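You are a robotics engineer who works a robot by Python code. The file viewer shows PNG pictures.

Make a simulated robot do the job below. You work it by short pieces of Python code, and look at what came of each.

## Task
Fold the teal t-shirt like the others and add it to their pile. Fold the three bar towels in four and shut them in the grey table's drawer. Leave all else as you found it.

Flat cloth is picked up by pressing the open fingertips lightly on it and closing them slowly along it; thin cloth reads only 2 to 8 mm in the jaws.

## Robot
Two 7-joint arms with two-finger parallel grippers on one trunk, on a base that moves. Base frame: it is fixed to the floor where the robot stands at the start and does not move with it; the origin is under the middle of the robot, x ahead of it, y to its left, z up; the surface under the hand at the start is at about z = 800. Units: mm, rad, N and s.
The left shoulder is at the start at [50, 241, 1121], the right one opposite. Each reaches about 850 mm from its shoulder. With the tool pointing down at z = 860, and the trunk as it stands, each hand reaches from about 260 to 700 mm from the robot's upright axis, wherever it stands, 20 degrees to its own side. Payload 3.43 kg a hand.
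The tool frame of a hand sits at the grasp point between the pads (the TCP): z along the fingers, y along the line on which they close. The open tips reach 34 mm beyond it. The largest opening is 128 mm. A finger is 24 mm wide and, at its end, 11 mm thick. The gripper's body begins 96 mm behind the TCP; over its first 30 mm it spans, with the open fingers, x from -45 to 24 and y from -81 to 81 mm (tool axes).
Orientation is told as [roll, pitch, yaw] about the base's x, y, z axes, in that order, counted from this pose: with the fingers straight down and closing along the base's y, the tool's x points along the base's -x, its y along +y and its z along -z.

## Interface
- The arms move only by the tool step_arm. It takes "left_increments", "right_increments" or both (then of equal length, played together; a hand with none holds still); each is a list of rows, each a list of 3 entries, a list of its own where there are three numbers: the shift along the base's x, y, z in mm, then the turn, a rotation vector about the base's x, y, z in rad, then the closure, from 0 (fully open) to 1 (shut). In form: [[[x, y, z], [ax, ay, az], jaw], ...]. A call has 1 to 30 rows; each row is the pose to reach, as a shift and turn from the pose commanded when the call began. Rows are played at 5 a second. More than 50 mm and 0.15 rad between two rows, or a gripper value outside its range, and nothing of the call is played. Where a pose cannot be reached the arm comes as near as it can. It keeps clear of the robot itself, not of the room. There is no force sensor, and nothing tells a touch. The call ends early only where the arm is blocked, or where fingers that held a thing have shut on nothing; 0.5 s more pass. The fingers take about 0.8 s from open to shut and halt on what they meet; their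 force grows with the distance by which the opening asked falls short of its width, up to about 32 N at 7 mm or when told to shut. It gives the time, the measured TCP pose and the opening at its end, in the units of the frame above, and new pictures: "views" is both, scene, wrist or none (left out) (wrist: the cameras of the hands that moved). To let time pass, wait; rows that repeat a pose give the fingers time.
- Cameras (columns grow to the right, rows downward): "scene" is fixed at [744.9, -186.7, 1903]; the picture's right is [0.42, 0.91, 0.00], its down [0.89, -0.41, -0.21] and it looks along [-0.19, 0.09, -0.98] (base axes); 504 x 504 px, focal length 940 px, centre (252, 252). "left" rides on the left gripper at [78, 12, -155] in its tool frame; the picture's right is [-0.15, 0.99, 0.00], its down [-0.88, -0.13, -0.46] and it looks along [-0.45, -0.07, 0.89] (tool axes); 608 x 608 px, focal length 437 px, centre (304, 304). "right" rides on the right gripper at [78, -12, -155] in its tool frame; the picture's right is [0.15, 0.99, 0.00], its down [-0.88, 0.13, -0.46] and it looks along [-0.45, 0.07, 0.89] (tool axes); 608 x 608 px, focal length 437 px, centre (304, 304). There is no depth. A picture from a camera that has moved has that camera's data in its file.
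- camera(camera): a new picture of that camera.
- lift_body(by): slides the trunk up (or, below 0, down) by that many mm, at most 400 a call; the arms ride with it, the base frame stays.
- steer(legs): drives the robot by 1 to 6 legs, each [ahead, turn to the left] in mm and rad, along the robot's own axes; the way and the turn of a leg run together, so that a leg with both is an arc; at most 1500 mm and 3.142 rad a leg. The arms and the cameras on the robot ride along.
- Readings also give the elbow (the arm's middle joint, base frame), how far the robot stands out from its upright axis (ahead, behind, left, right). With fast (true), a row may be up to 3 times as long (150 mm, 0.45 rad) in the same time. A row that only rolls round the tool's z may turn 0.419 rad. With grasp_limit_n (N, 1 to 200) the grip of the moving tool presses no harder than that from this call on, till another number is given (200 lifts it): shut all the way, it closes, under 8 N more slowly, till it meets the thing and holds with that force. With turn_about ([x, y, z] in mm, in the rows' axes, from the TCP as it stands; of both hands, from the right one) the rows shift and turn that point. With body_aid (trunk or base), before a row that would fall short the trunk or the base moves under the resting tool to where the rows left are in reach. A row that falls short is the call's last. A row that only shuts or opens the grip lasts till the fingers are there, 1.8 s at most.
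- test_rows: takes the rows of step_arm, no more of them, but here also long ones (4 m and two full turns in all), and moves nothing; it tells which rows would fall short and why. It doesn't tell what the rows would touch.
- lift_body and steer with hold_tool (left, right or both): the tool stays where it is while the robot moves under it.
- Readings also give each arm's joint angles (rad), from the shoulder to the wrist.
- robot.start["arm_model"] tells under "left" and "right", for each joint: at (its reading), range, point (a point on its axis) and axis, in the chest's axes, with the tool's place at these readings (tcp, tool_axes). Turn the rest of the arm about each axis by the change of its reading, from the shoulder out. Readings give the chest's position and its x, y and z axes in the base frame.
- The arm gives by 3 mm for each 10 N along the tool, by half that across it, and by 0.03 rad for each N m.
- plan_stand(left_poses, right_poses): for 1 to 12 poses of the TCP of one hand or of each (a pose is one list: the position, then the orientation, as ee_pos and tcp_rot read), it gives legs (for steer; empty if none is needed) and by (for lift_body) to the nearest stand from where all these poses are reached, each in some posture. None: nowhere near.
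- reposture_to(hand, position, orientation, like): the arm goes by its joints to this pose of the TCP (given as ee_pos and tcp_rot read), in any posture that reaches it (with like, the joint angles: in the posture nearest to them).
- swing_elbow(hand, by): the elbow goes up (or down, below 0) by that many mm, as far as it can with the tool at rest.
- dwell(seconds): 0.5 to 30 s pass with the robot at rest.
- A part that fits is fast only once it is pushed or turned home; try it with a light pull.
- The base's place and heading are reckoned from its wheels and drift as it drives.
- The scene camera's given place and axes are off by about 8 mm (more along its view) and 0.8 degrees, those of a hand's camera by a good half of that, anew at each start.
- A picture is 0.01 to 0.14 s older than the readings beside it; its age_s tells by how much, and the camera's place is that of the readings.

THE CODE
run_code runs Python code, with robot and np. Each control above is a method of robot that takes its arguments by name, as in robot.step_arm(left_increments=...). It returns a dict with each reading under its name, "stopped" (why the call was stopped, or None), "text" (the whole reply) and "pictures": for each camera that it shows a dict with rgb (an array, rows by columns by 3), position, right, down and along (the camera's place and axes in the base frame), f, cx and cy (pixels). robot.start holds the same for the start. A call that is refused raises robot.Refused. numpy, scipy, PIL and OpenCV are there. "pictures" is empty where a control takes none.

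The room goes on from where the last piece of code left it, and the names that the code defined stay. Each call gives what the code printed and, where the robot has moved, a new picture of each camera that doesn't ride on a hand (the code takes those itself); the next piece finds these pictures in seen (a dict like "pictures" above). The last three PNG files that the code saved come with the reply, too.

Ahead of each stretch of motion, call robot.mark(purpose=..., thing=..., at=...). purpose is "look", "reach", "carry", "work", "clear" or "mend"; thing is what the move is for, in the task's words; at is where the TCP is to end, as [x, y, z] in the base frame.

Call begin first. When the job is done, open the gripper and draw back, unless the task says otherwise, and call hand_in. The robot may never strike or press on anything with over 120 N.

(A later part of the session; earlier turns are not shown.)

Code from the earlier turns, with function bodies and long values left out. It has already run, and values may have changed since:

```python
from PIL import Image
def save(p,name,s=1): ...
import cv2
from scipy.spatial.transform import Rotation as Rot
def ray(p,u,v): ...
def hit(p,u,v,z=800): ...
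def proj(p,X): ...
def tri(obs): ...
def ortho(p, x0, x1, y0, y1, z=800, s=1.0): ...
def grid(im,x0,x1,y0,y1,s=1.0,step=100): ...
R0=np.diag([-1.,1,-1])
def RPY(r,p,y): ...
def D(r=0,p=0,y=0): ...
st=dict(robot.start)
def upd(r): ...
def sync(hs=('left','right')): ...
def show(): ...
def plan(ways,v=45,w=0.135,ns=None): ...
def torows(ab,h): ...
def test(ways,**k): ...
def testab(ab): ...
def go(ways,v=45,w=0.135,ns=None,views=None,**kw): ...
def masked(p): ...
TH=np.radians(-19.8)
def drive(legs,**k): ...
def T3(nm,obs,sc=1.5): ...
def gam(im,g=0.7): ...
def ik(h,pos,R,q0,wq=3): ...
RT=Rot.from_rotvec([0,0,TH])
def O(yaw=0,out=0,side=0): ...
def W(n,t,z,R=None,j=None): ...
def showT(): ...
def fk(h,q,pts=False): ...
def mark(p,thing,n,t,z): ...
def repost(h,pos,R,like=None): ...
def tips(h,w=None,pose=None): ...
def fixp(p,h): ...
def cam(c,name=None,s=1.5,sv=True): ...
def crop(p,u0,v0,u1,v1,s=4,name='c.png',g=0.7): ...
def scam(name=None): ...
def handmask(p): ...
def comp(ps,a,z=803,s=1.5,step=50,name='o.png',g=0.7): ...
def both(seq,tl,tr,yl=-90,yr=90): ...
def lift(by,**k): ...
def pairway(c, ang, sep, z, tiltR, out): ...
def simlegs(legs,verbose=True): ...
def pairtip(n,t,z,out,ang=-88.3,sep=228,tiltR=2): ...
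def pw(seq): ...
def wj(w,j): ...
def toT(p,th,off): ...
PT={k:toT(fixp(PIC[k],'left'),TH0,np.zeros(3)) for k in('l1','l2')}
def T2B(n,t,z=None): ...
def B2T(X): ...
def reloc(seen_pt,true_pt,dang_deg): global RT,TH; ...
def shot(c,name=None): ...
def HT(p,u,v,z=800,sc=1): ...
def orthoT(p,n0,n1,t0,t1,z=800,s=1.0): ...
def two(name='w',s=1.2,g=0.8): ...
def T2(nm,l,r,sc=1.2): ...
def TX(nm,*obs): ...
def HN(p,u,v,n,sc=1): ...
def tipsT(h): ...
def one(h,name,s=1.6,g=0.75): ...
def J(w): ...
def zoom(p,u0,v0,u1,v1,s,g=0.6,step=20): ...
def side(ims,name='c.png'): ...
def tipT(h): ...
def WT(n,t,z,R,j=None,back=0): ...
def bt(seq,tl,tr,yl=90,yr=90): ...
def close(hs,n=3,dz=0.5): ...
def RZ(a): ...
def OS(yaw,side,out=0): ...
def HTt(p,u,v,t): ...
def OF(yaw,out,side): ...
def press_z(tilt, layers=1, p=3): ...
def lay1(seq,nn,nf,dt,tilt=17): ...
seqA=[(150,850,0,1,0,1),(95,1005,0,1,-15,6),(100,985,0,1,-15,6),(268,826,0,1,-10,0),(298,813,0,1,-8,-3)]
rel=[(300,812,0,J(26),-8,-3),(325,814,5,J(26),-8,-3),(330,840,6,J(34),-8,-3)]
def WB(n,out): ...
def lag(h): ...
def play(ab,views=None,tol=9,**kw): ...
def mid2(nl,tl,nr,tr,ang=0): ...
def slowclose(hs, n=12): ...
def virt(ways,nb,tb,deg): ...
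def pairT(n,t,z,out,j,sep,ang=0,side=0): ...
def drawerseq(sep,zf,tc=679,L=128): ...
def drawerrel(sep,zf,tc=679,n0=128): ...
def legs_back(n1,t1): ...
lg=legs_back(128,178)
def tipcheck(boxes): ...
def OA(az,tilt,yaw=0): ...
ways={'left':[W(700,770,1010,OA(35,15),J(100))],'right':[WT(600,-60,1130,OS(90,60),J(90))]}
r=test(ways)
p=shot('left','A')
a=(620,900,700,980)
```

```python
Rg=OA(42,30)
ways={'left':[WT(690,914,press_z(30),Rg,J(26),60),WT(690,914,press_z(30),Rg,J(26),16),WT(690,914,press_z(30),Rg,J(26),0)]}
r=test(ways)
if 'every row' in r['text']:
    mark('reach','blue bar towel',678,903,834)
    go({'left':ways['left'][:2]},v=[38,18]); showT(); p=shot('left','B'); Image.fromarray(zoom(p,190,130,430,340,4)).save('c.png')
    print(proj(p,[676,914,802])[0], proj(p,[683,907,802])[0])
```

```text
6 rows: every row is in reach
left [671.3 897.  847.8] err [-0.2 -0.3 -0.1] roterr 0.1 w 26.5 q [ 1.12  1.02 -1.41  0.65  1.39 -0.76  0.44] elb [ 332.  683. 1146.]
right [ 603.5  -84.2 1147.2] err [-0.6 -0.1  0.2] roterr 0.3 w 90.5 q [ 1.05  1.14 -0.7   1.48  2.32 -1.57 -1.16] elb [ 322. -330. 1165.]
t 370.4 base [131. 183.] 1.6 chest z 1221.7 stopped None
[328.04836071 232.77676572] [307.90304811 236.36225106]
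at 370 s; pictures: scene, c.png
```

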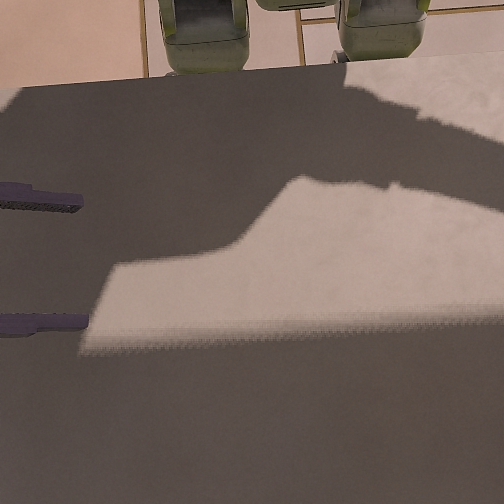

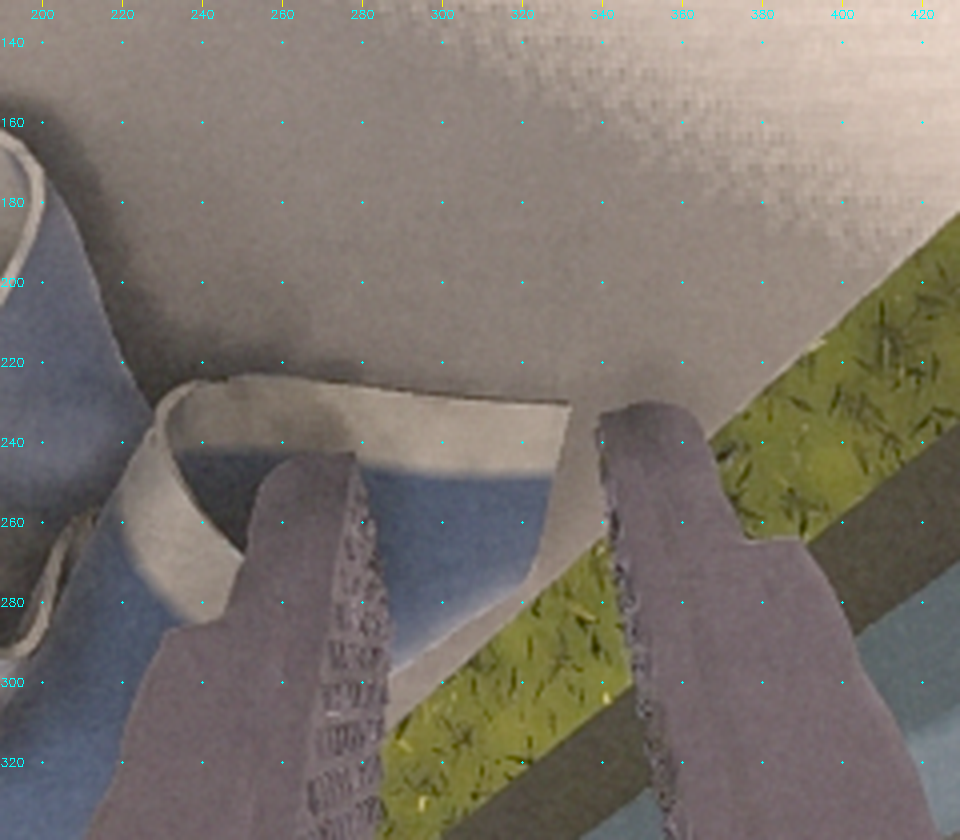

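```python
showT()
mark('work','blue bar towel',680,905,835)
go({'left':[WT(692,916,press_z(30)-0.8,Rg,J(26),0)]},v=7); showT()
slowclose(['left'],4); showT(); p=shot('left','B'); Image.fromarray(zoom(p,190,130,430,340,4)).save('c.png')
```

```text
left [671.3 897.  847.8] err [-0.2 -0.3 -0.1] roterr 0.1 w 26.5 q [ 1.12  1.02 -1.41  0.65  1.39 -0.76  0.44] elb [ 332.  683. 1146.]
right [ 603.5  -84.2 1147.2] err [-0.6 -0.1  0.2] roterr 0.3 w 90.5 q [ 1.05  1.14 -0.7   1.48  2.32 -1.57 -1.16] elb [ 322. -330. 1165.]
t 370.4 base [131. 183.] 1.6 chest z 1221.7 stopped None
left [679.8 904.3 837. ] err [ 0.3 -0.5  3.8] roterr 0.3 w 26.5 q [ 1.11  0.9  -1.35  0.41  1.46 -0.74  0.26] elb [ 359.  660. 1133.]
right [ 603.2  -85.  1147.2] err [-1.1 -0.7  0.2] roterr 0.3 w 90.5 q [ 1.05  1.14 -0.7   1.48  2.32 -1.57 -1.16] elb [ 323. -330. 1165.]
t 371.3 base [131. 183.] 1.6 chest z 1221.9 stopped None
left [681.4 904.  837. ] err [ 1.7 -1.3  3.8] roterr 0.4 w 0.0 q [ 1.11  0.89 -1.35  0.4   1.47 -0.74  0.25] elb [ 360.  659. 1133.]
right [ 603.4  -84.8 1147. ] err [-0.9 -0.6  0. ] roterr 0.3 w 90.5 q [ 1.05  1.14 -0.7   1.48  2.32 -1.57 -1.16] elb [ 323. -330. 1165.]
t 373.1 base [131. 183.] 1.6 chest z 1221.7 stopped None
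at 373 s; pictures: scene, c.png
```

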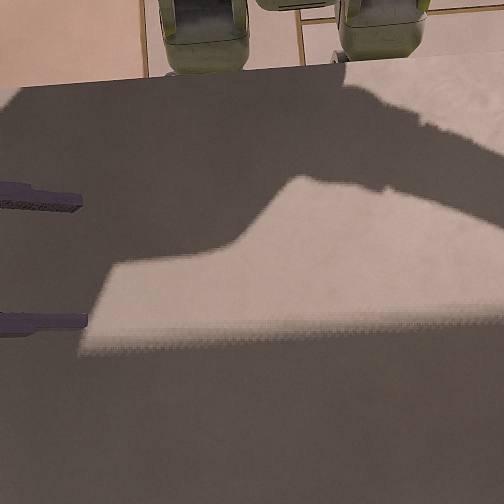

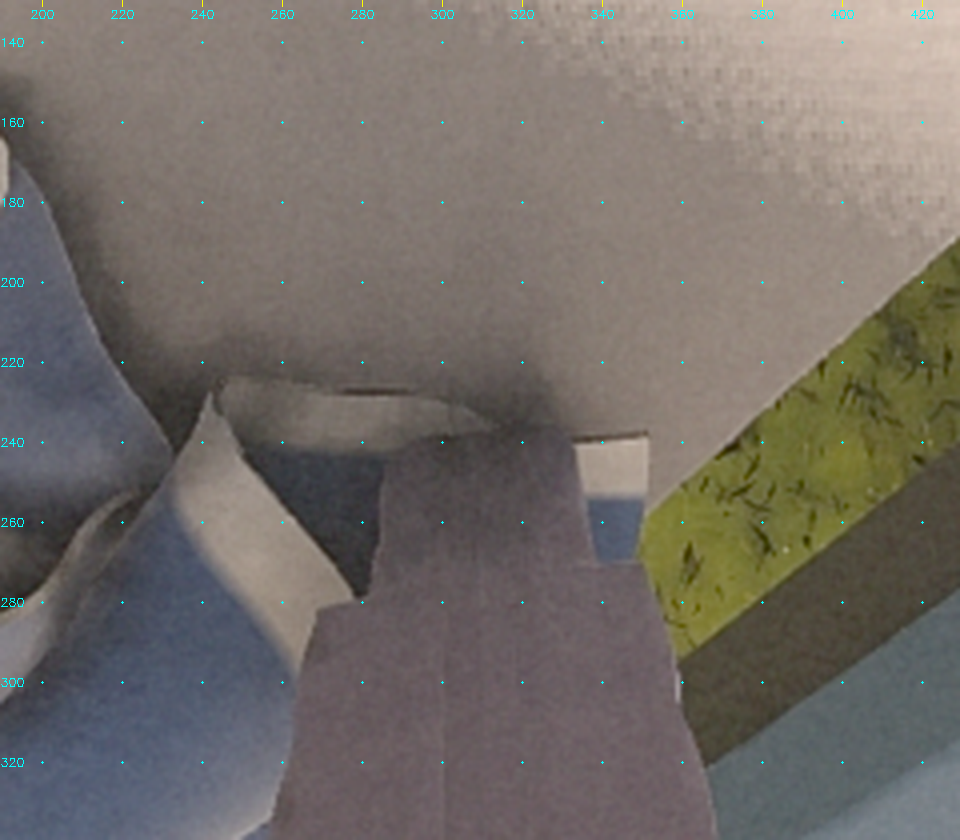

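```python
Rg=OA(42,33); az=np.radians(42); fw=np.array([np.cos(az),np.sin(az)]); rt=np.array([-np.sin(az),np.cos(az)])
c=np.array([692,916])+fw*7-rt*2.5
mark('mend','blue bar towel',c[0]-14,c[1]-12,835)
ways={'left':[WT(690,914,816,Rg,1),WT(c[0]-3,c[1]-3,817,Rg,J(25)),WT(c[0],c[1],press_z(33)-0.8,Rg,J(25))]}
r=test(ways)
if 'every row' in r['text']:
    go(ways,v=[10,10,6],ns=[1,3,0]); showT(); p=shot('left','B'); a=zoom(p,210,180,400,320,3.5)
    slowclose(['left'],5); showT(); p=shot('left','B'); side([a,zoom(p,210,180,400,320,3.5)])
```

```text
3 rows: every row is in reach
left [685.2 905.7 836.7] err [-0.1 -0.7  3.9] roterr 0.3 w 25.2 q [ 1.09  0.92 -1.37  0.48  1.41 -0.67  0.34] elb [ 351.  665. 1132.]
right [ 603.1  -85.  1147.2] err [-1.2 -0.7  0.2] roterr 0.3 w 90.5 q [ 1.05  1.14 -0.7   1.48  2.32 -1.57 -1.16] elb [ 323. -330. 1165.]
t 375.0 base [131. 183.] 1.6 chest z 1221.9 stopped None
left [686.4 906.  836.6] err [ 1.1 -0.8  3.8] roterr 0.6 w 1.9 q [ 1.09  0.92 -1.36  0.48  1.41 -0.67  0.35] elb [ 351.  665. 1131.]
right [ 603.4  -84.8 1147.1] err [-0.9 -0.6  0.1] roterr 0.3 w 90.5 q [ 1.05  1.14 -0.7   1.48  2.32 -1.57 -1.16] elb [ 323. -330. 1165.]
t 377.6 base [131. 183.] 1.6 chest z 1221.7 stopped None
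at 378 s; pictures: scene, c.png
```

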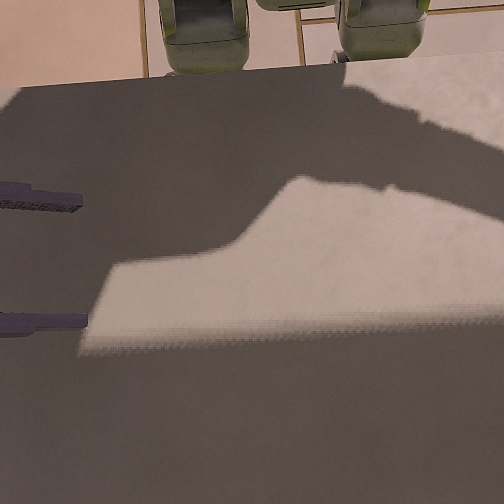

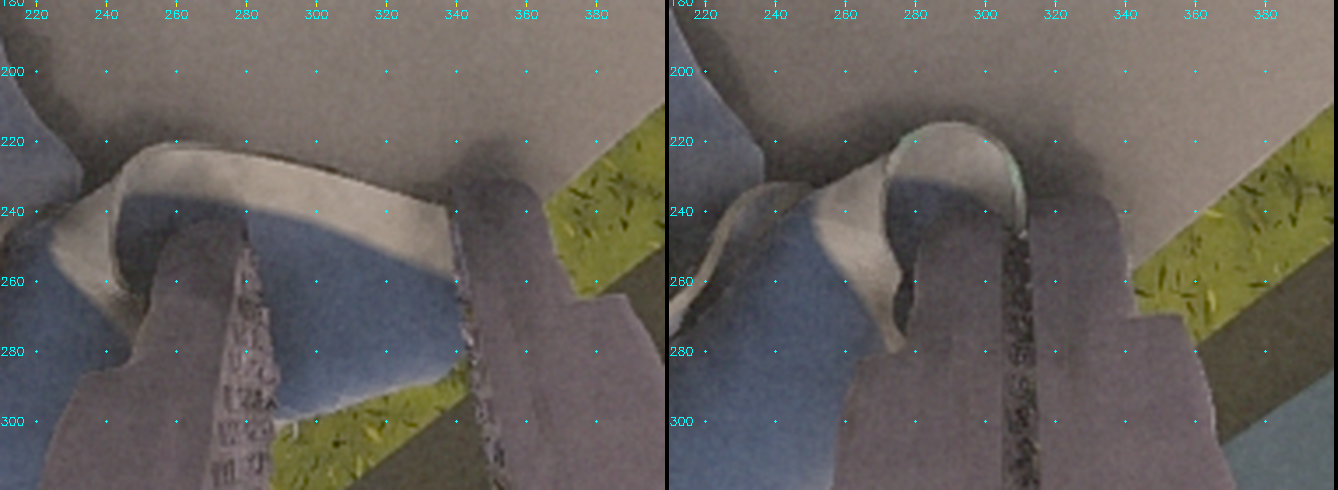

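```python
ways={'left':[WT(690,895,860,OA(42,30)),WT(680,800,1060,OA(25,22,-25)),WT(640,600,1300,OA(10,20,-65)),WT(620,270,1370,OF(-90,22,0))]}
v=[16,30,36,30]
r=test(ways,v=v)
if 'every row' in r['text']:
    mark('work','blue bar towel',607,270,1402)
    go(ways,v=v); upd(robot.dwell(seconds=2.5)); showT()
    p=shot('right','P'); s=shot('scene','P'); side([zoom(p,180,0,440,420,2.4),zoom(s,320,100,504,360,3.8)])
```

```text
33 rows: every row is in reach
left [ 607.6  270.1 1400.9] err [ 0.3  0.  -0.6] roterr 0.2 w 1.9 q [ 2.44  0.21 -1.57  1.04  1.95 -1.88 -0.7 ] elb [ 373.  475. 1455.]
right [ 603.9  -84.1 1147. ] err [-0.2 -0.1  0. ] roterr 0.2 w 90.5 q [ 1.04  1.14 -0.7   1.48  2.32 -1.57 -1.16] elb [ 323. -330. 1164.]
t 387.7 base [131. 183.] 1.6 chest z 1221.5 stopped None
at 388 s; pictures: scene, c.png
```

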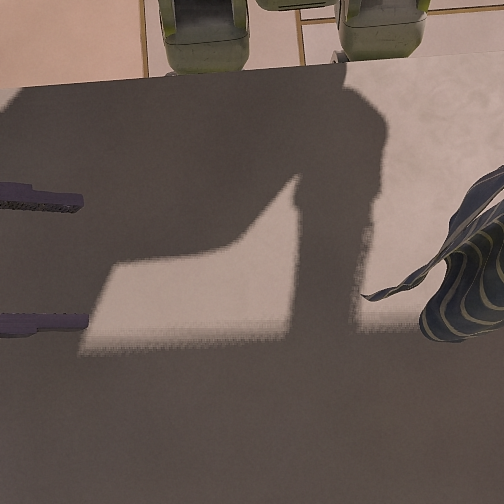

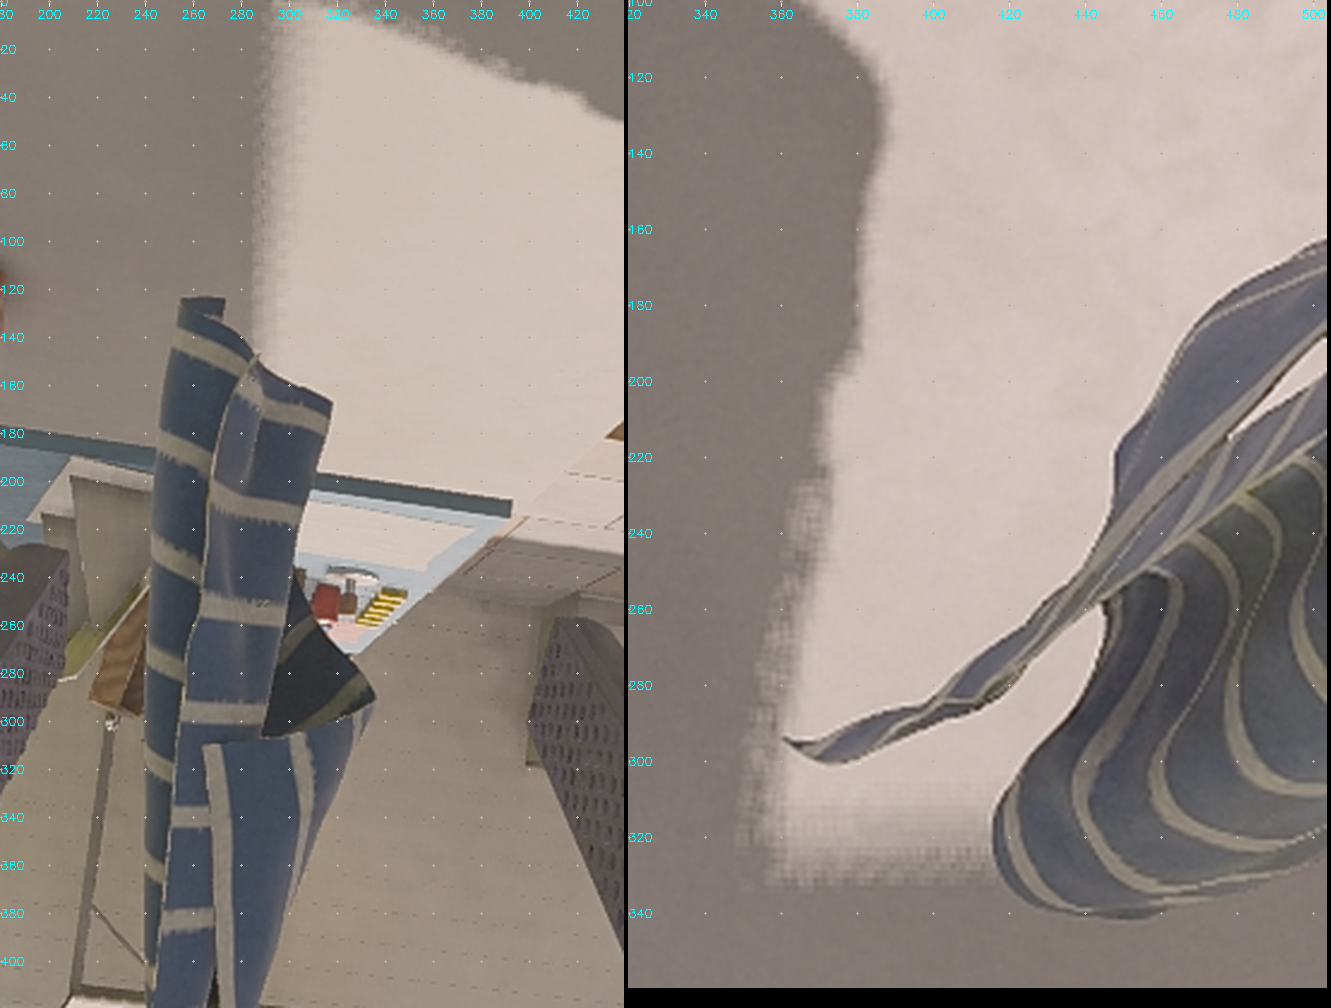

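```python
Dc=TX('D',('R',287.5,146.5),('S',360.5,293.5)); TX('stripe2',('R',268,200),('S',404,284))
print(np.linalg.norm(Dc-tipT('left')))
Rg=OS(90,68); tg=Dc+[3,24,5]
ways={'right':[WT(*tg,Rg,J(46),65)]}
r=test({'right':ways['right']+[WT(*tg,Rg)]})
if 'every row' in r['text']:
    mark('reach','blue bar towel',tg[0],tg[1]-32,tg[2]+13)
    go(ways,v=38); showT(); p=shot('right','G'); s=shot('scene','G')
    side([zoom(p,240,150,400,330,4.5,step=10),zoom(s,290,230,450,360,4)])
    print(proj(p,Dc)[0])
```

```text
D [625. 195. 972.] [array([0.4, 0.2]), array([0. , 0.4])]
stripe2 [ 633.  230. 1023.] [array([5.2, 1.9]), array([-0. ,  6.5])]
404.4923697122888
8 rows: every row is in reach
left [ 607.4  269.9 1401. ] err [ 0.1 -0.1 -0.5] roterr 0.2 w 1.9 q [ 2.45  0.21 -1.6   1.04  1.97 -1.86 -0.7 ] elb [ 370.  475. 1458.]
right [ 627.6  127.1 1013.9] err [-0.1 -0.1 -0.1] roterr 0.2 w 45.6 q [ 0.83  0.75 -0.87  1.58  2.09 -1.06 -1.17] elb [ 376. -253. 1072.]
t 392.0 base [131. 183.] 1.6 chest z 1221.8 stopped None
[314.65987281 213.89452975]
at 392 s; pictures: scene, c.png
```

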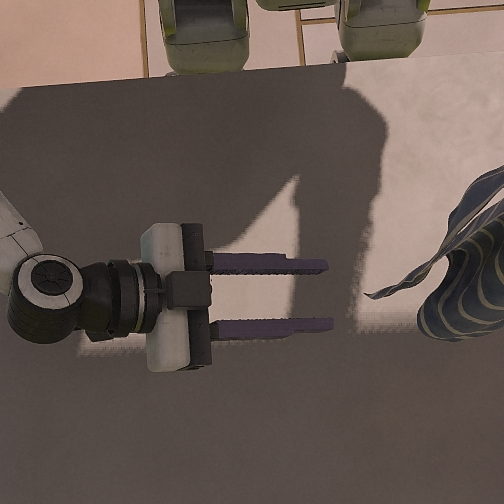

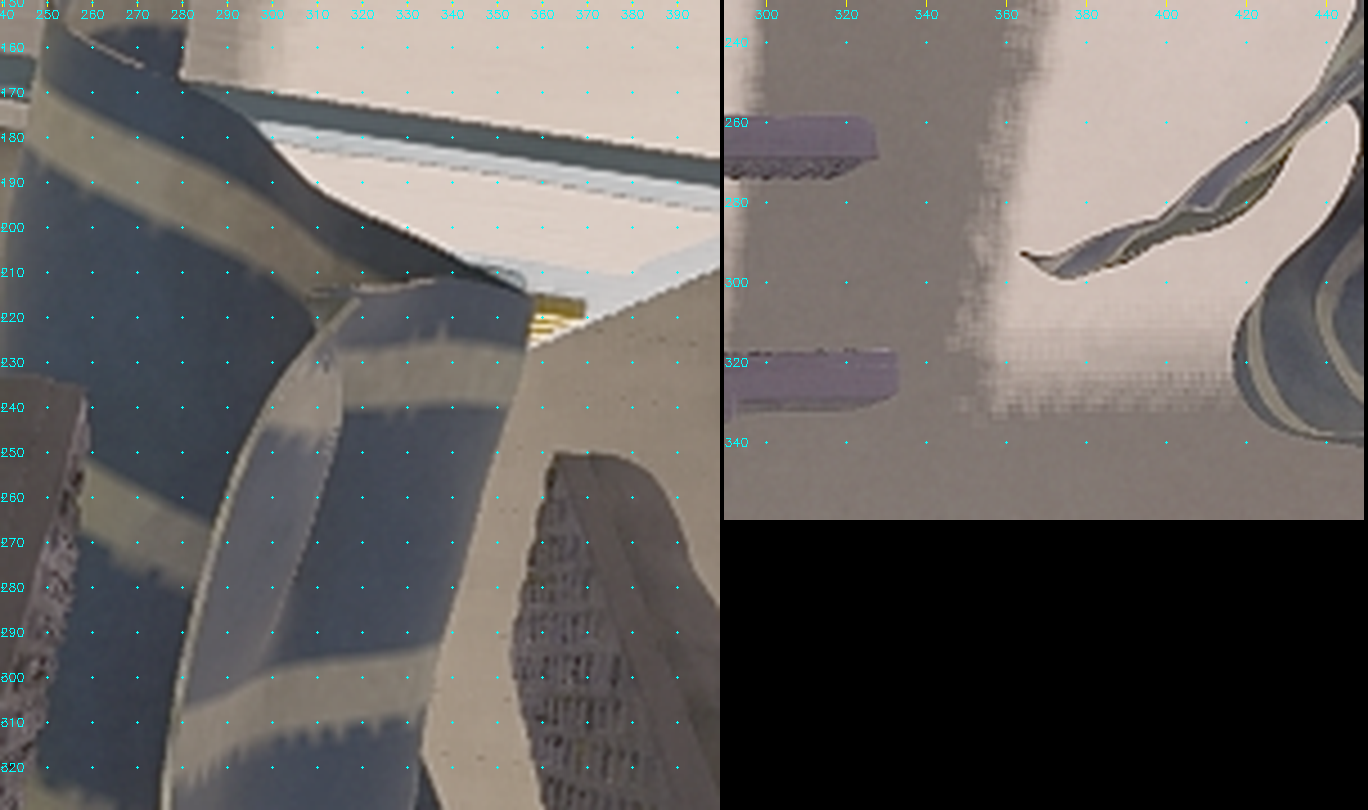

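```python
Dc=TX('D',('R',319.5,216),('S',363.5,293.5)); tg=Dc+[3,22,4]
mark('reach','blue bar towel',tg[0],tg[1]-32,tg[2]+13)
go({'right':[WT(*tg,Rg,J(36),0),(None,None,1)]},v=16,ns=[0,1]); showT(); print(np.linalg.norm(tipT('left')-tipT('right')))
if st['right_grip_width']>1:
    ways={'left':[WT(610,320,1300,OF(-90,15,0)),WT(580,360,1200,OF(-90,6,0)),WT(520,368,1135,OF(-90,0,0))],
          'right':[WT(610,140,1000,OS(90,48)),WT(580,35,1070,OS(90,20)),WT(520,-4,1135,OS(90,0))]}
    r=test(ways,v=26,w=0.12)
    if 'every row' in r['text']:
        mark('work','blue bar towel',520,368,1169)
        go(ways,v=26,w=0.12); showT(); two('I')
```

```text
D [623. 198. 972.] [array([-2.5, -0.8]), array([-0.2, -1.4])]
left [ 607.6  270.1 1400.9] err [ 0.3  0.  -0.6] roterr 0.2 w 1.9 q [ 2.45  0.21 -1.6   1.04  1.97 -1.87 -0.7 ] elb [ 370.  475. 1458.]
right [626.2 188.4 988.9] err [ 0.  -0.1  0.1] roterr 0.2 w 1.9 q [ 0.84  0.62 -0.96  1.55  2.   -0.95 -1.13] elb [ 394. -220. 1057.]
t 394.5 base [131. 183.] 1.6 chest z 1221.3 stopped None
396.34670653972245
13 rows: every row is in reach
left [ 519.3  367.9 1169.1] err [-0.7  0.1  0.1] roterr 0.2 w 1.9 q [ 2.17  0.74 -1.7   1.87  2.07 -1.7  -0.46] elb [ 372.  626. 1355.]
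right [ 519.9   -4.4 1169.9] err [-0.2 -0.4  0.9] roterr 0.2 w 1.9 q [ 1.86  0.8  -1.3   1.91  1.94 -1.94 -0.33] elb [ 411. -260. 1291.]
t 397.7 base [131. 183.] 1.6 chest z 1221.1 stopped None
at 398 s; pictures: scene, w.png
```

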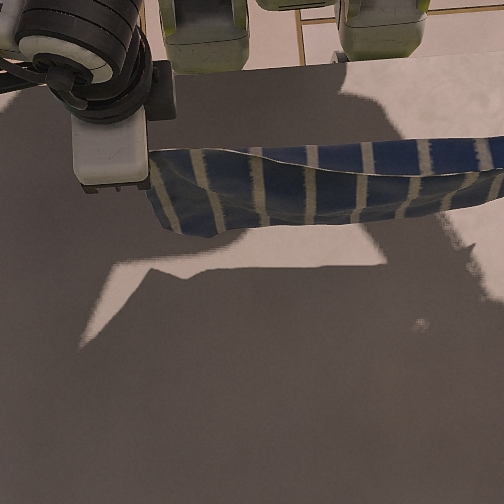

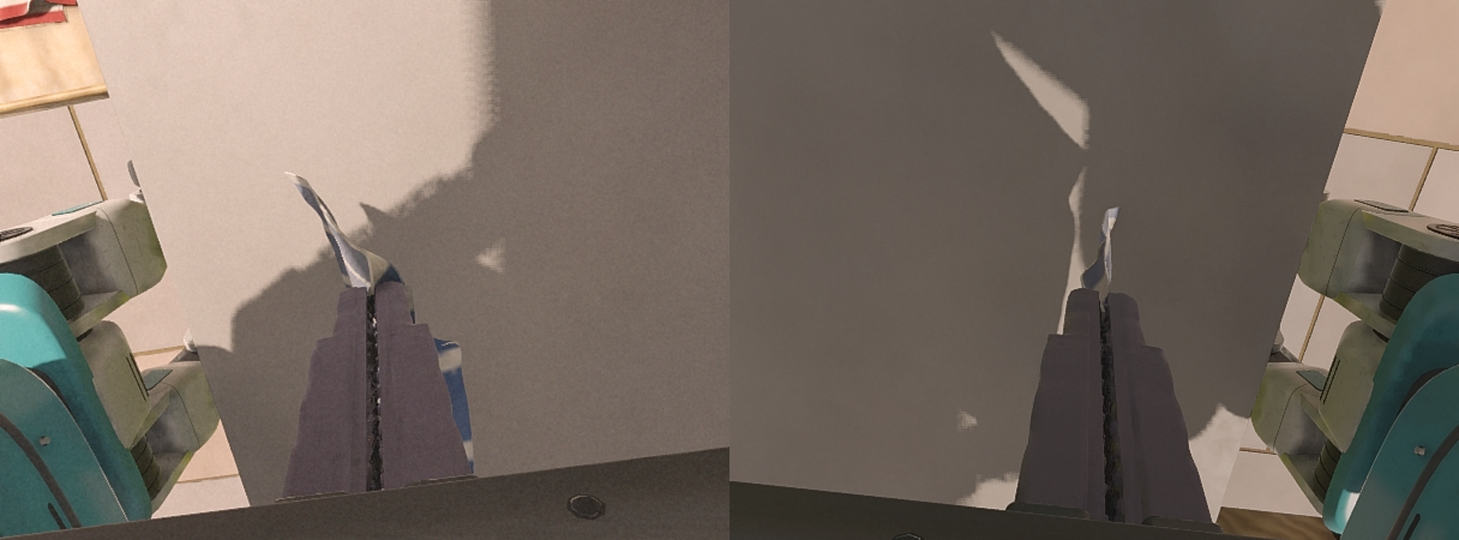

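```python
seq=[(460,1102,0,1),(465,1075,0,1),(715,824,0,1),(752,811,1,1)]
rl=[(754,810,2,J(24)),(767,810,5,J(24)),(784,813,9,J(24)),(789,835,11,J(30)),(770,890,9,J(50))]
tl,tr=363,-24
r=test(bt(seq+rl,tl,tr,-90,90))
if 'every row' in r['text']:
    mark('work','blue bar towel',752,tl,845)
    go(bt(seq,tl,tr,-90,90),v=[18,12,20,13]); showT(); two('J')
```

```text
18 rows: every row is in reach
left [751.5 362.6 845.2] err [-0.  -0.4  0.2] roterr 0.2 w 1.9 q [ 1.42  0.17 -1.86  0.64  1.72 -1.25 -1.13] elb [ 479.  467. 1169.]
right [751.1 -24.  844.6] err [-0.3  0.1 -0.4] roterr 0.1 w 1.9 q [ 1.35  0.36 -1.63  0.79  1.5  -1.31 -1.09] elb [ 479. -139. 1154.]
t 406.0 base [131. 183.] 1.6 chest z 1221.1 stopped None
at 406 s; pictures: scene, w.png
```

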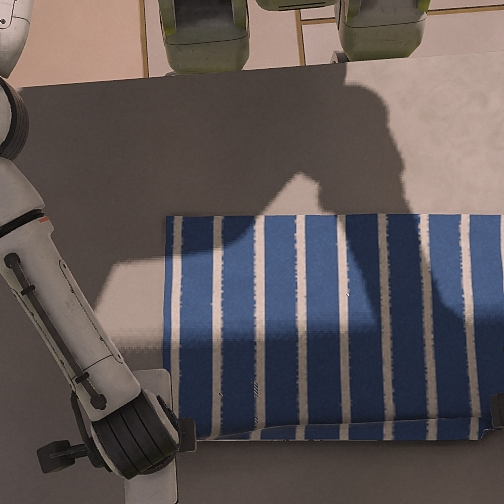

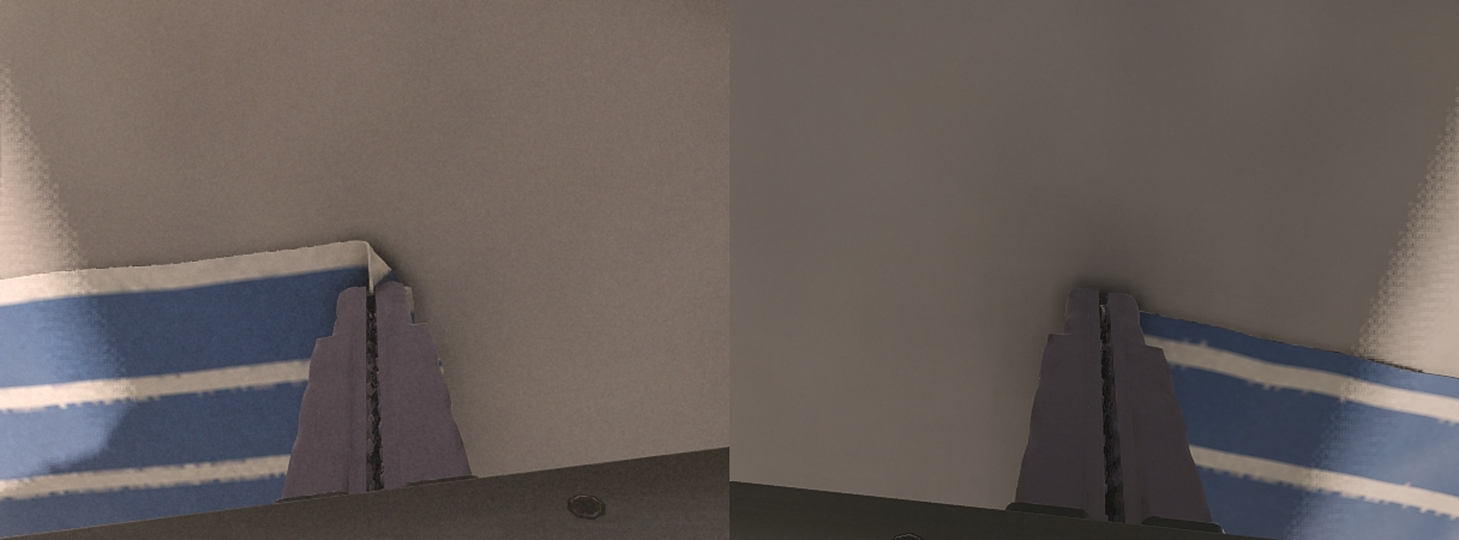

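```python
mark('clear','blue bar towel',765,tl,924)
go(bt(rl,tl,tr,-90,90),v=[10,8,8,12,25],ns=[2,0,0,0,0]); showT(); two('J')
comp([PT['S']],(430,850,-80,450),z=802,s=1.9,g=0.6);
L=PT['L']; a=(600,850,250,450); Image.fromarray(grid(gam(orthoT(L,*a,z=802,s=2.5),.6),*a,s=2.5,step=50)).save('c.png')
```

```text
left [764.9 363.1 923.6] err [0.2 0.  0. ] roterr 0.2 w 49.8 q [ 1.61  0.31 -1.91  0.96  1.7  -1.2  -0.95] elb [ 475.  509. 1225.]
right [764.6 -24.2 923.2] err [-0.2 -0.1 -0.4] roterr 0.1 w 50.2 q [ 1.49  0.49 -1.66  1.07  1.47 -1.3  -0.94] elb [ 472. -178. 1198.]
t 408.8 base [131. 183.] 1.6 chest z 1221.2 stopped None
at 409 s; pictures: scene, w.png, o.png, c.png
```

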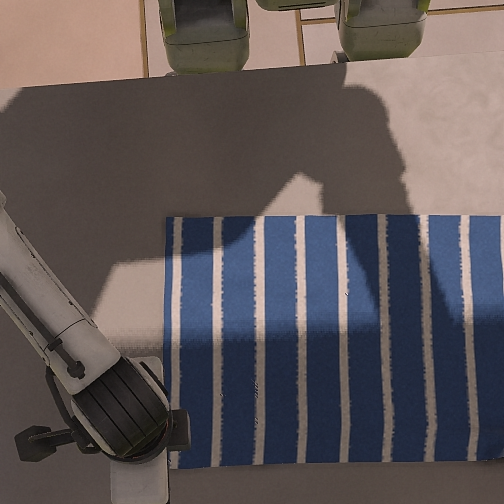

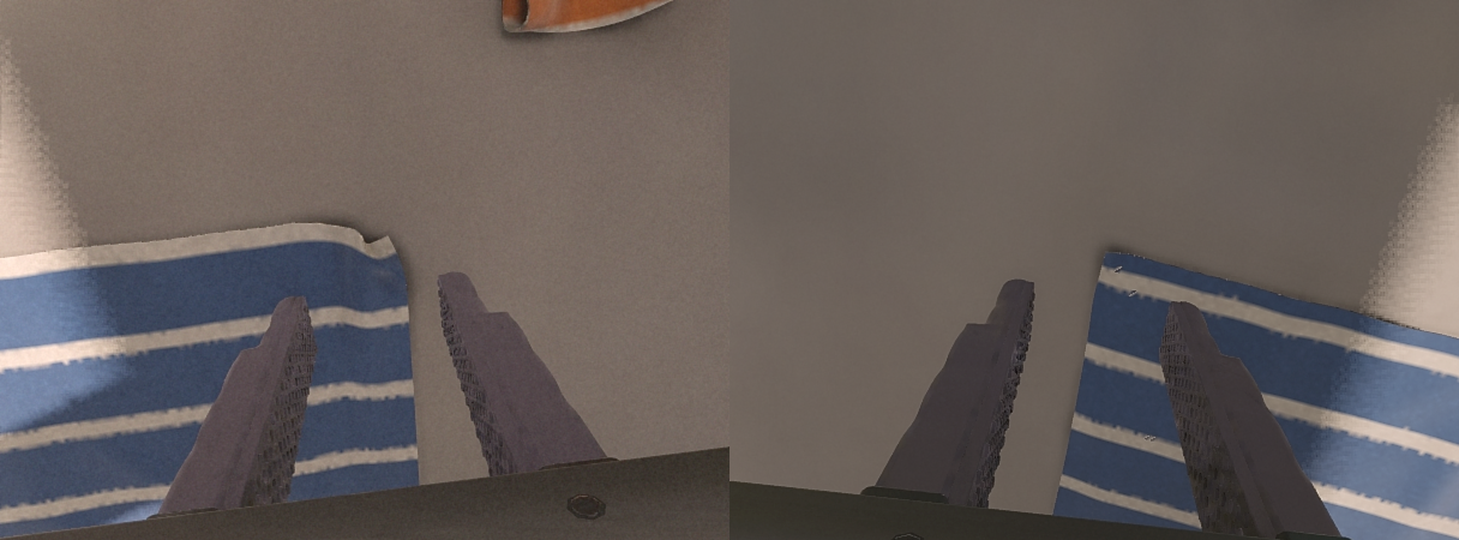

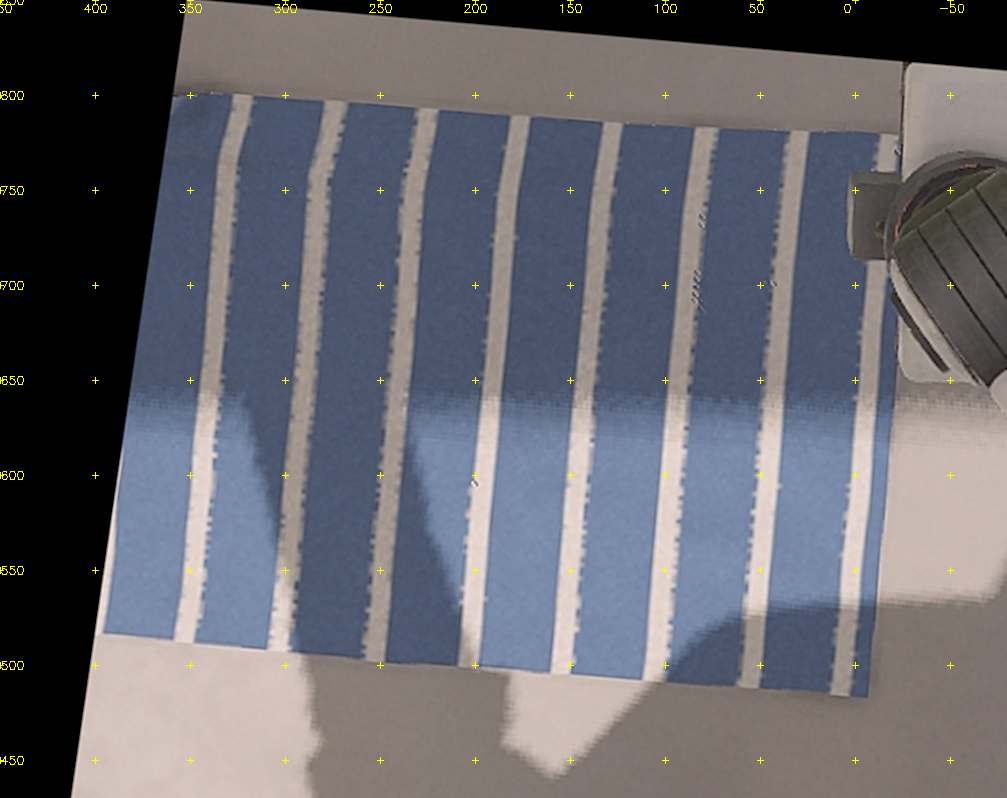

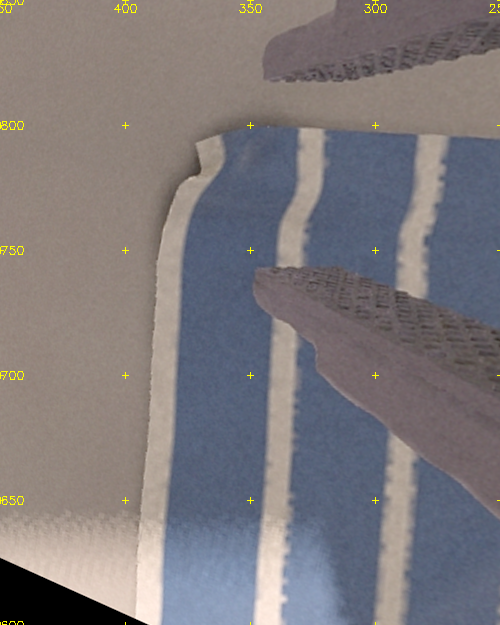

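```python
def mid1(pn,pf,tilt=17):
    ang=np.degrees(np.arctan2(pf[1]-pn[1],pf[0]-pn[0])); Rl=RZ(ang)*OF(-180,tilt,0); Rr=RZ(ang)*OF(0,0,0)
    return {'left':[WT(*pf,860,Rl,J(44)),WT(*pf,820,Rl),WT(*pf,press_z(tilt)-0.3,Rl)],'right':[WT(*pn,860,Rr,J(44)),WT(*pn,818,Rr),WT(*pn,press_z(0)-0.8,Rr)]},ang
def fold1(pn,pf,ang,nb,tb,tilt=17):
    sep=np.linalg.norm(np.subtract(pf,pn))+3; n0=nb+377; dt=tb-165
    d=np.subtract(pf,pn)/(sep-3)
    first={'left':[WT(pf[0],pf[1]-4,850,RZ(ang)*OF(-180,tilt+1,0),1)],'right':[WT(pn[0]-3*d[0],pn[1]-4,850,RZ(ang)*OF(0,0,0),1)]}
    sh=lambda s:[(t+dt,z,a,j,dn,dti) for t,z,a,j,dn,dti in s]
    up=lay1(sh(seqA[1:2]),n0,n0+sep,3); up={h:first[h]+up[h] for h in up}
    return up,lay1(sh(seqA[2:]),n0,n0+sep,3),lay1(sh(rel),n0,n0+sep,3)
pn,pf=(515,196.5),(776,173.5)
A1,ang=mid1(pn,pf); up,dn_,rl1=fold1(pn,pf,ang,131,183)
r=test({h:A1[h]+up[h]+dn_[h]+rl1[h] for h in A1})
if 'every row' in r['text']:
    mark('reach','blue bar towel',766,174,835)
    go(A1,v=[40,22,7],w=0.145); showT(); two('N')
    mark('work','blue bar towel',750,116,1036)
    close(['left','right']); print(st['left_grip_width'],st['right_grip_width'])
    if min(st['left_grip_width'],st['right_grip_width'])>1.5:
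        go(up,v=[16,24]); showT()
```

```text
32 rows: every row is in reach
left [766.3 174.5 837.6] err [0.2 0.  2.9] roterr 0.1 w 43.9 q [ 1.37 -0.2  -1.92  0.54  1.54 -1.01 -2.42] elb [ 470.  353. 1156.]
right [515.4 196.5 835.7] err [ 0.3 -0.1  3. ] roterr 0.2 w 44.1 q [ 1.26  0.22 -1.7   1.66  1.25 -1.4   1.6 ] elb [ 481.  -97. 1127.]
t 412.7 base [131. 183.] 1.6 chest z 1222.1 stopped None
2.3 2.5
left [ 744.2  115.7 1035.8] err [-0.5 -0.1 -0.5] roterr 0.1 w 2.3 q [ 1.78 -0.19 -1.85  0.88  1.58 -1.25 -2.08] elb [ 473.  356. 1278.]
right [ 493.2  113.1 1039.5] err [0.2 0.1 0.5] roterr 0.1 w 2.3 q [ 1.59  0.51 -1.4   2.04  1.66 -1.72  1.56] elb [ 471. -184. 1229.]
t 418.2 base [131. 183.] 1.6 chest z 1221.1 stopped None
at 418 s; pictures: scene, w.png
```

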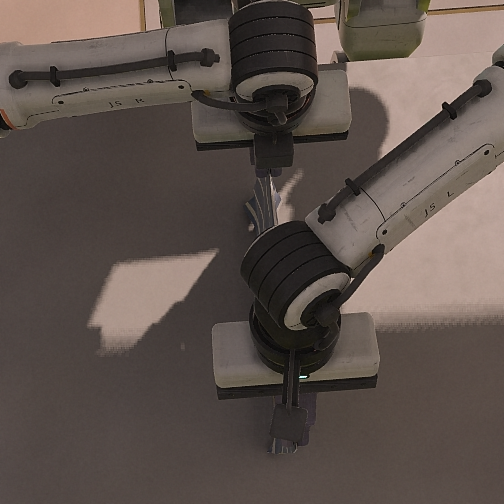

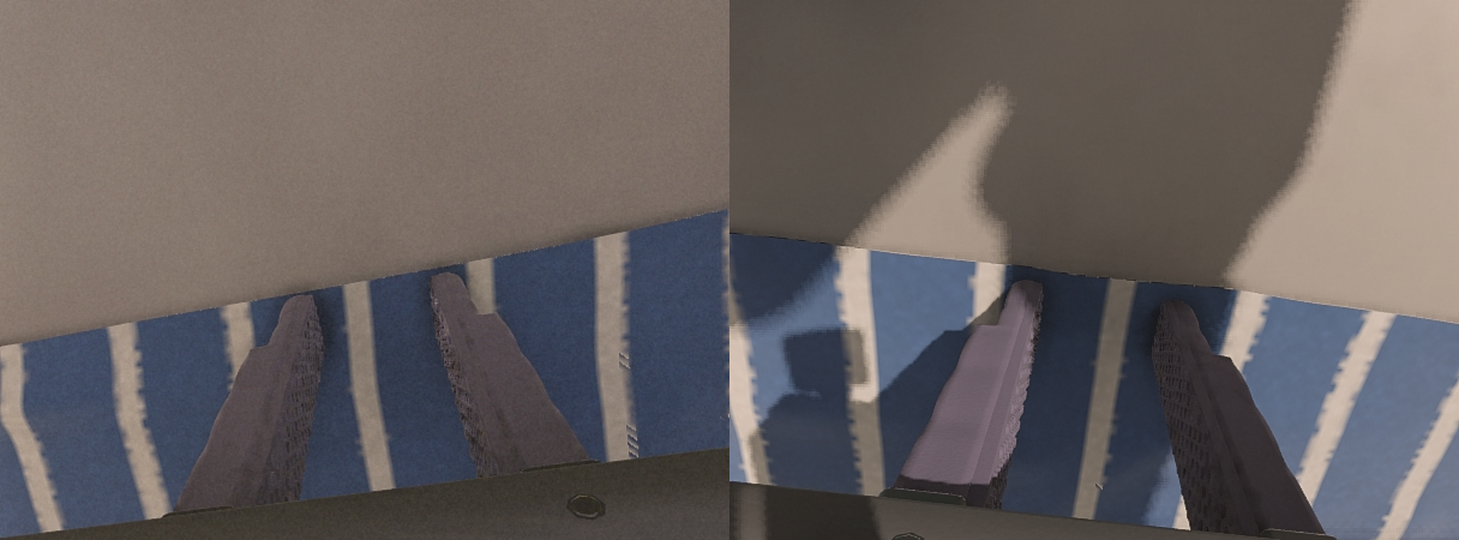

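```python
mark('work','blue bar towel',500,316,847)
go(dn_,v=[12,20,12]); showT()
mark('clear','blue bar towel',632,370,944)
w={h:list(rl1[h]) for h in rl1}
w['left'].append(WT(700,400,905,OF(-135,5,0),J(48))); w['right'].append(WT(540,170,905,OF(45,0,0),J(48)))
w['left'].append(WT(632,375,900,OF(-90,0,0),J(52))); w['right'].append(WT(632,70,900,OF(90,0,0),J(52)))
go(w,v=[10,9,14,40,40],ns=[2,0,0,0,0]); showT(); two('J')
comp([PT['S']],(440,840,40,400),z=803,s=2,g=.6);
```

```text
left [756.7 319.1 846.1] err [-0.   0.1  0.1] roterr 0.2 w 2.3 q [ 1.48  0.24 -1.96  1.    1.53 -1.   -2.33] elb [ 477.  489. 1187.]
right [500.  316.1 847.2] err [0.  0.1 0.2] roterr 0.0 w 2.3 q [ 1.27 -0.16 -1.69  1.32  1.3  -1.43  1.55] elb [ 474.   20. 1130.]
t 422.2 base [131. 183.] 1.6 chest z 1221.7 stopped None
left [632.3 375.2 934.5] err [0.3 0.1 0.5] roterr 0.4 w 50.4 q [ 1.76  0.57 -2.    1.56  1.74 -1.25 -0.67] elb [ 438.  585. 1262.]
right [632.   69.3 934.2] err [-0.2 -0.7  0.2] roterr 0.3 w 51.4 q [ 1.51  0.51 -1.63  1.54  1.52 -1.47 -0.5 ] elb [ 471. -183. 1200.]
t 426.6 base [131. 183.] 1.6 chest z 1219.2 stopped None
at 427 s; pictures: scene, w.png, o.png
```

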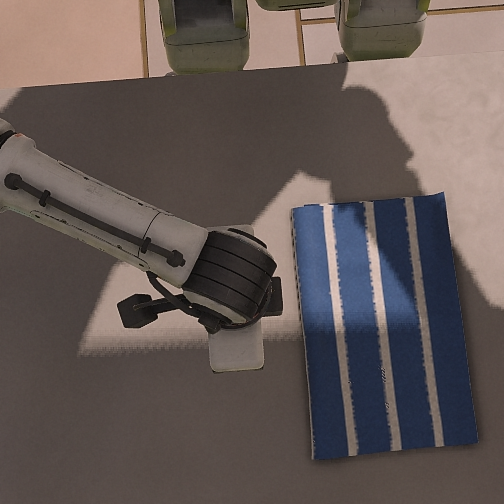

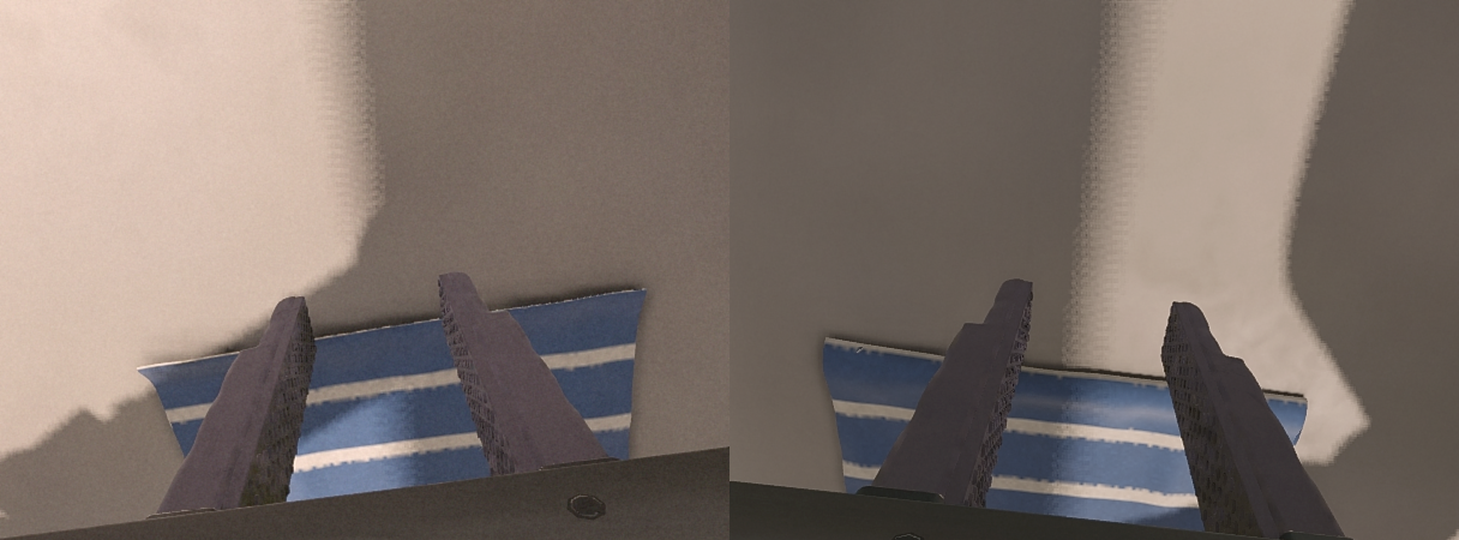

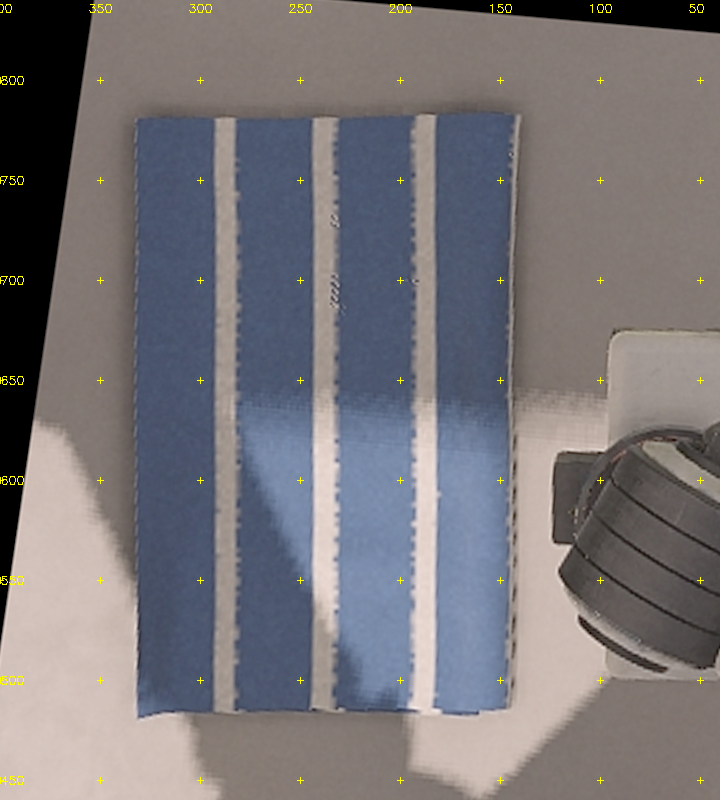

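```python
pn,pf=(499,319),(769,320)
Rl=OF(-180,14,0); Rr=OF(0,0,0)
A1={'left':[WT(*pf,855,Rl,J(34)),WT(*pf,820,Rl),WT(*pf,press_z(14)-0.3,Rl)],'right':[WT(*pn,855,Rr,J(34)),WT(*pn,818,Rr),WT(*pn,press_z(0)-0.5,Rr)]}
hang=[(305,845,0,1,0,-3),(230,935,0,1,-6,1),(75,1028,0,1,-22,9)]
lay=[(110,1000,0,1,-20,7),(145,980,0,1,-18,6),(285,832,0,1,-10,0),(330,813,0,1,-4,-3)]
rel2=[(332,812,0,J(24),-4,-3),(352,814,6,J(24),-4,-3),(356,840,7,J(34),-4,-3)]
mk=lambda s: lay1(s,497,769,1)
r=test({h:A1[h]+mk(hang+lay+rel2)[h] for h in A1})
if 'every row' in r['text']:
    mark('mend','blue bar towel',760,320,835)
    go(A1,v=[40,22,7],w=0.145); showT()
    close(['left','right']); print(st['left_grip_width'],st['right_grip_width']); two('N')
    if min(st['left_grip_width'],st['right_grip_width'])>1.5:
        go(mk(hang),v=[16,24,24]); upd(robot.dwell(seconds=1)); showT(); two('O')
```

```text
36 rows: every row is in reach
left [761.2 319.8 838.2] err [ 0.4 -0.3  3.5] roterr 0.2 w 34.0 q [ 1.47  0.22 -1.98  0.94  1.57 -0.98 -2.37] elb [ 478.  481. 1182.]
right [499.3 319.2 836.5] err [0.4 0.1 3.5] roterr 0.1 w 35.5 q [ 1.25 -0.18 -1.7   1.29  1.28 -1.42  1.54] elb [ 471.   25. 1124.]
t 430.4 base [131. 183.] 1.6 chest z 1221.6 stopped None
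STOPPED/OFF stopped in row 2 (right hand): the held thing left the tool; the commanded pose is now the measured one [] [array([ 0.3, -0. ,  3.4]), array([1.1, 0.8, 3.4])]
10.9 14.5
left [ 732.1   75.8 1057.5] err [-0.1 -0.2 -1.1] roterr 0.2 w 2.7 q [ 1.83 -0.3  -1.86  0.82  1.59 -1.27 -2.02] elb [ 461.  324. 1288.]
right [ 475.1   75.2 1061.3] err [ 0.2  0.1 -0.7] roterr 0.2 w 2.3 q [ 1.64  0.64 -1.37  2.15  1.75 -1.74  1.55] elb [ 450. -219. 1243.]
t 437.8 base [131. 183.] 1.6 chest z 1220.4 stopped None
at 438 s; pictures: scene, w.png
```

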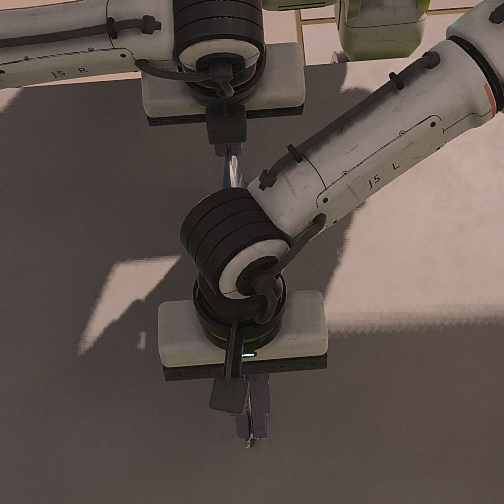

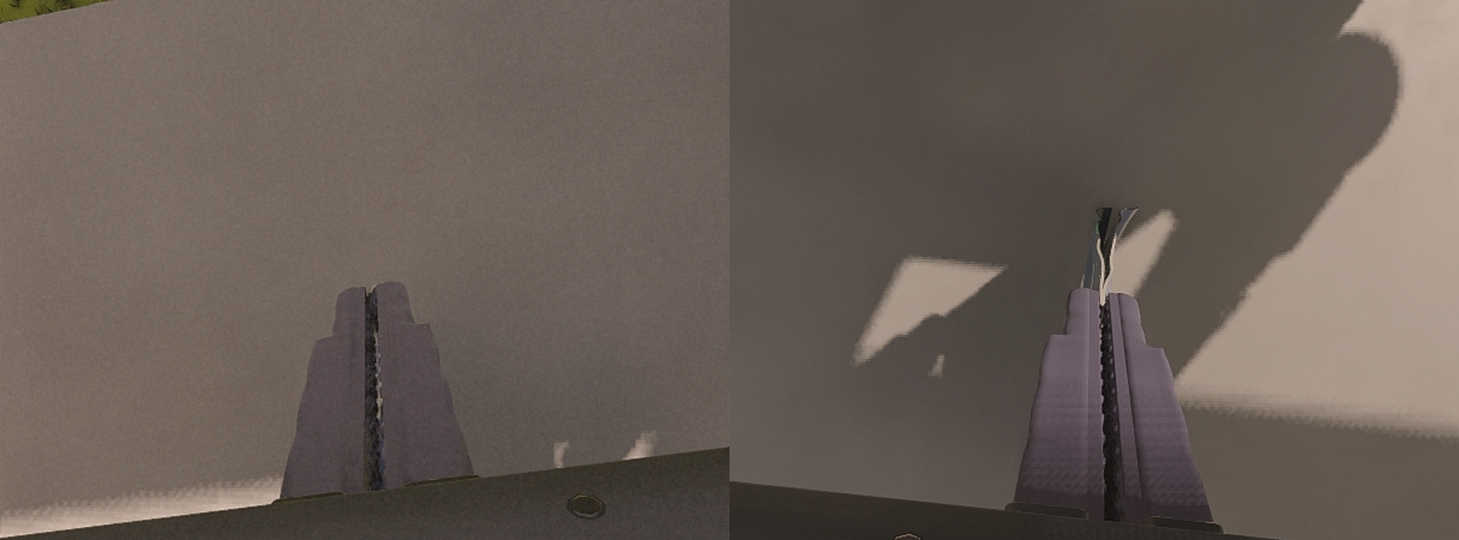

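```python
showT()
print(lay); print(rel2)
two('K')
```

```text
left [ 732.1   75.8 1057.5] err [-0.1 -0.2 -1.1] roterr 0.2 w 2.7 q [ 1.83 -0.3  -1.86  0.82  1.59 -1.27 -2.02] elb [ 461.  324. 1288.]
right [ 475.1   75.2 1061.3] err [ 0.2  0.1 -0.7] roterr 0.2 w 2.3 q [ 1.64  0.64 -1.37  2.15  1.75 -1.74  1.55] elb [ 450. -219. 1243.]
t 437.8 base [131. 183.] 1.6 chest z 1220.4 stopped None
[(110, 1000, 0, 1, -20, 7), (145, 980, 0, 1, -18, 6), (285, 832, 0, 1, -10, 0), (330, 813, 0, 1, -4, -3)]
[(332, 812, 0, 0.8125, -4, -3), (352, 814, 6, 0.8125, -4, -3), (356, 840, 7, 0.734375, -4, -3)]
<lambda> (s)
at 438 s; pictures: w.png
```

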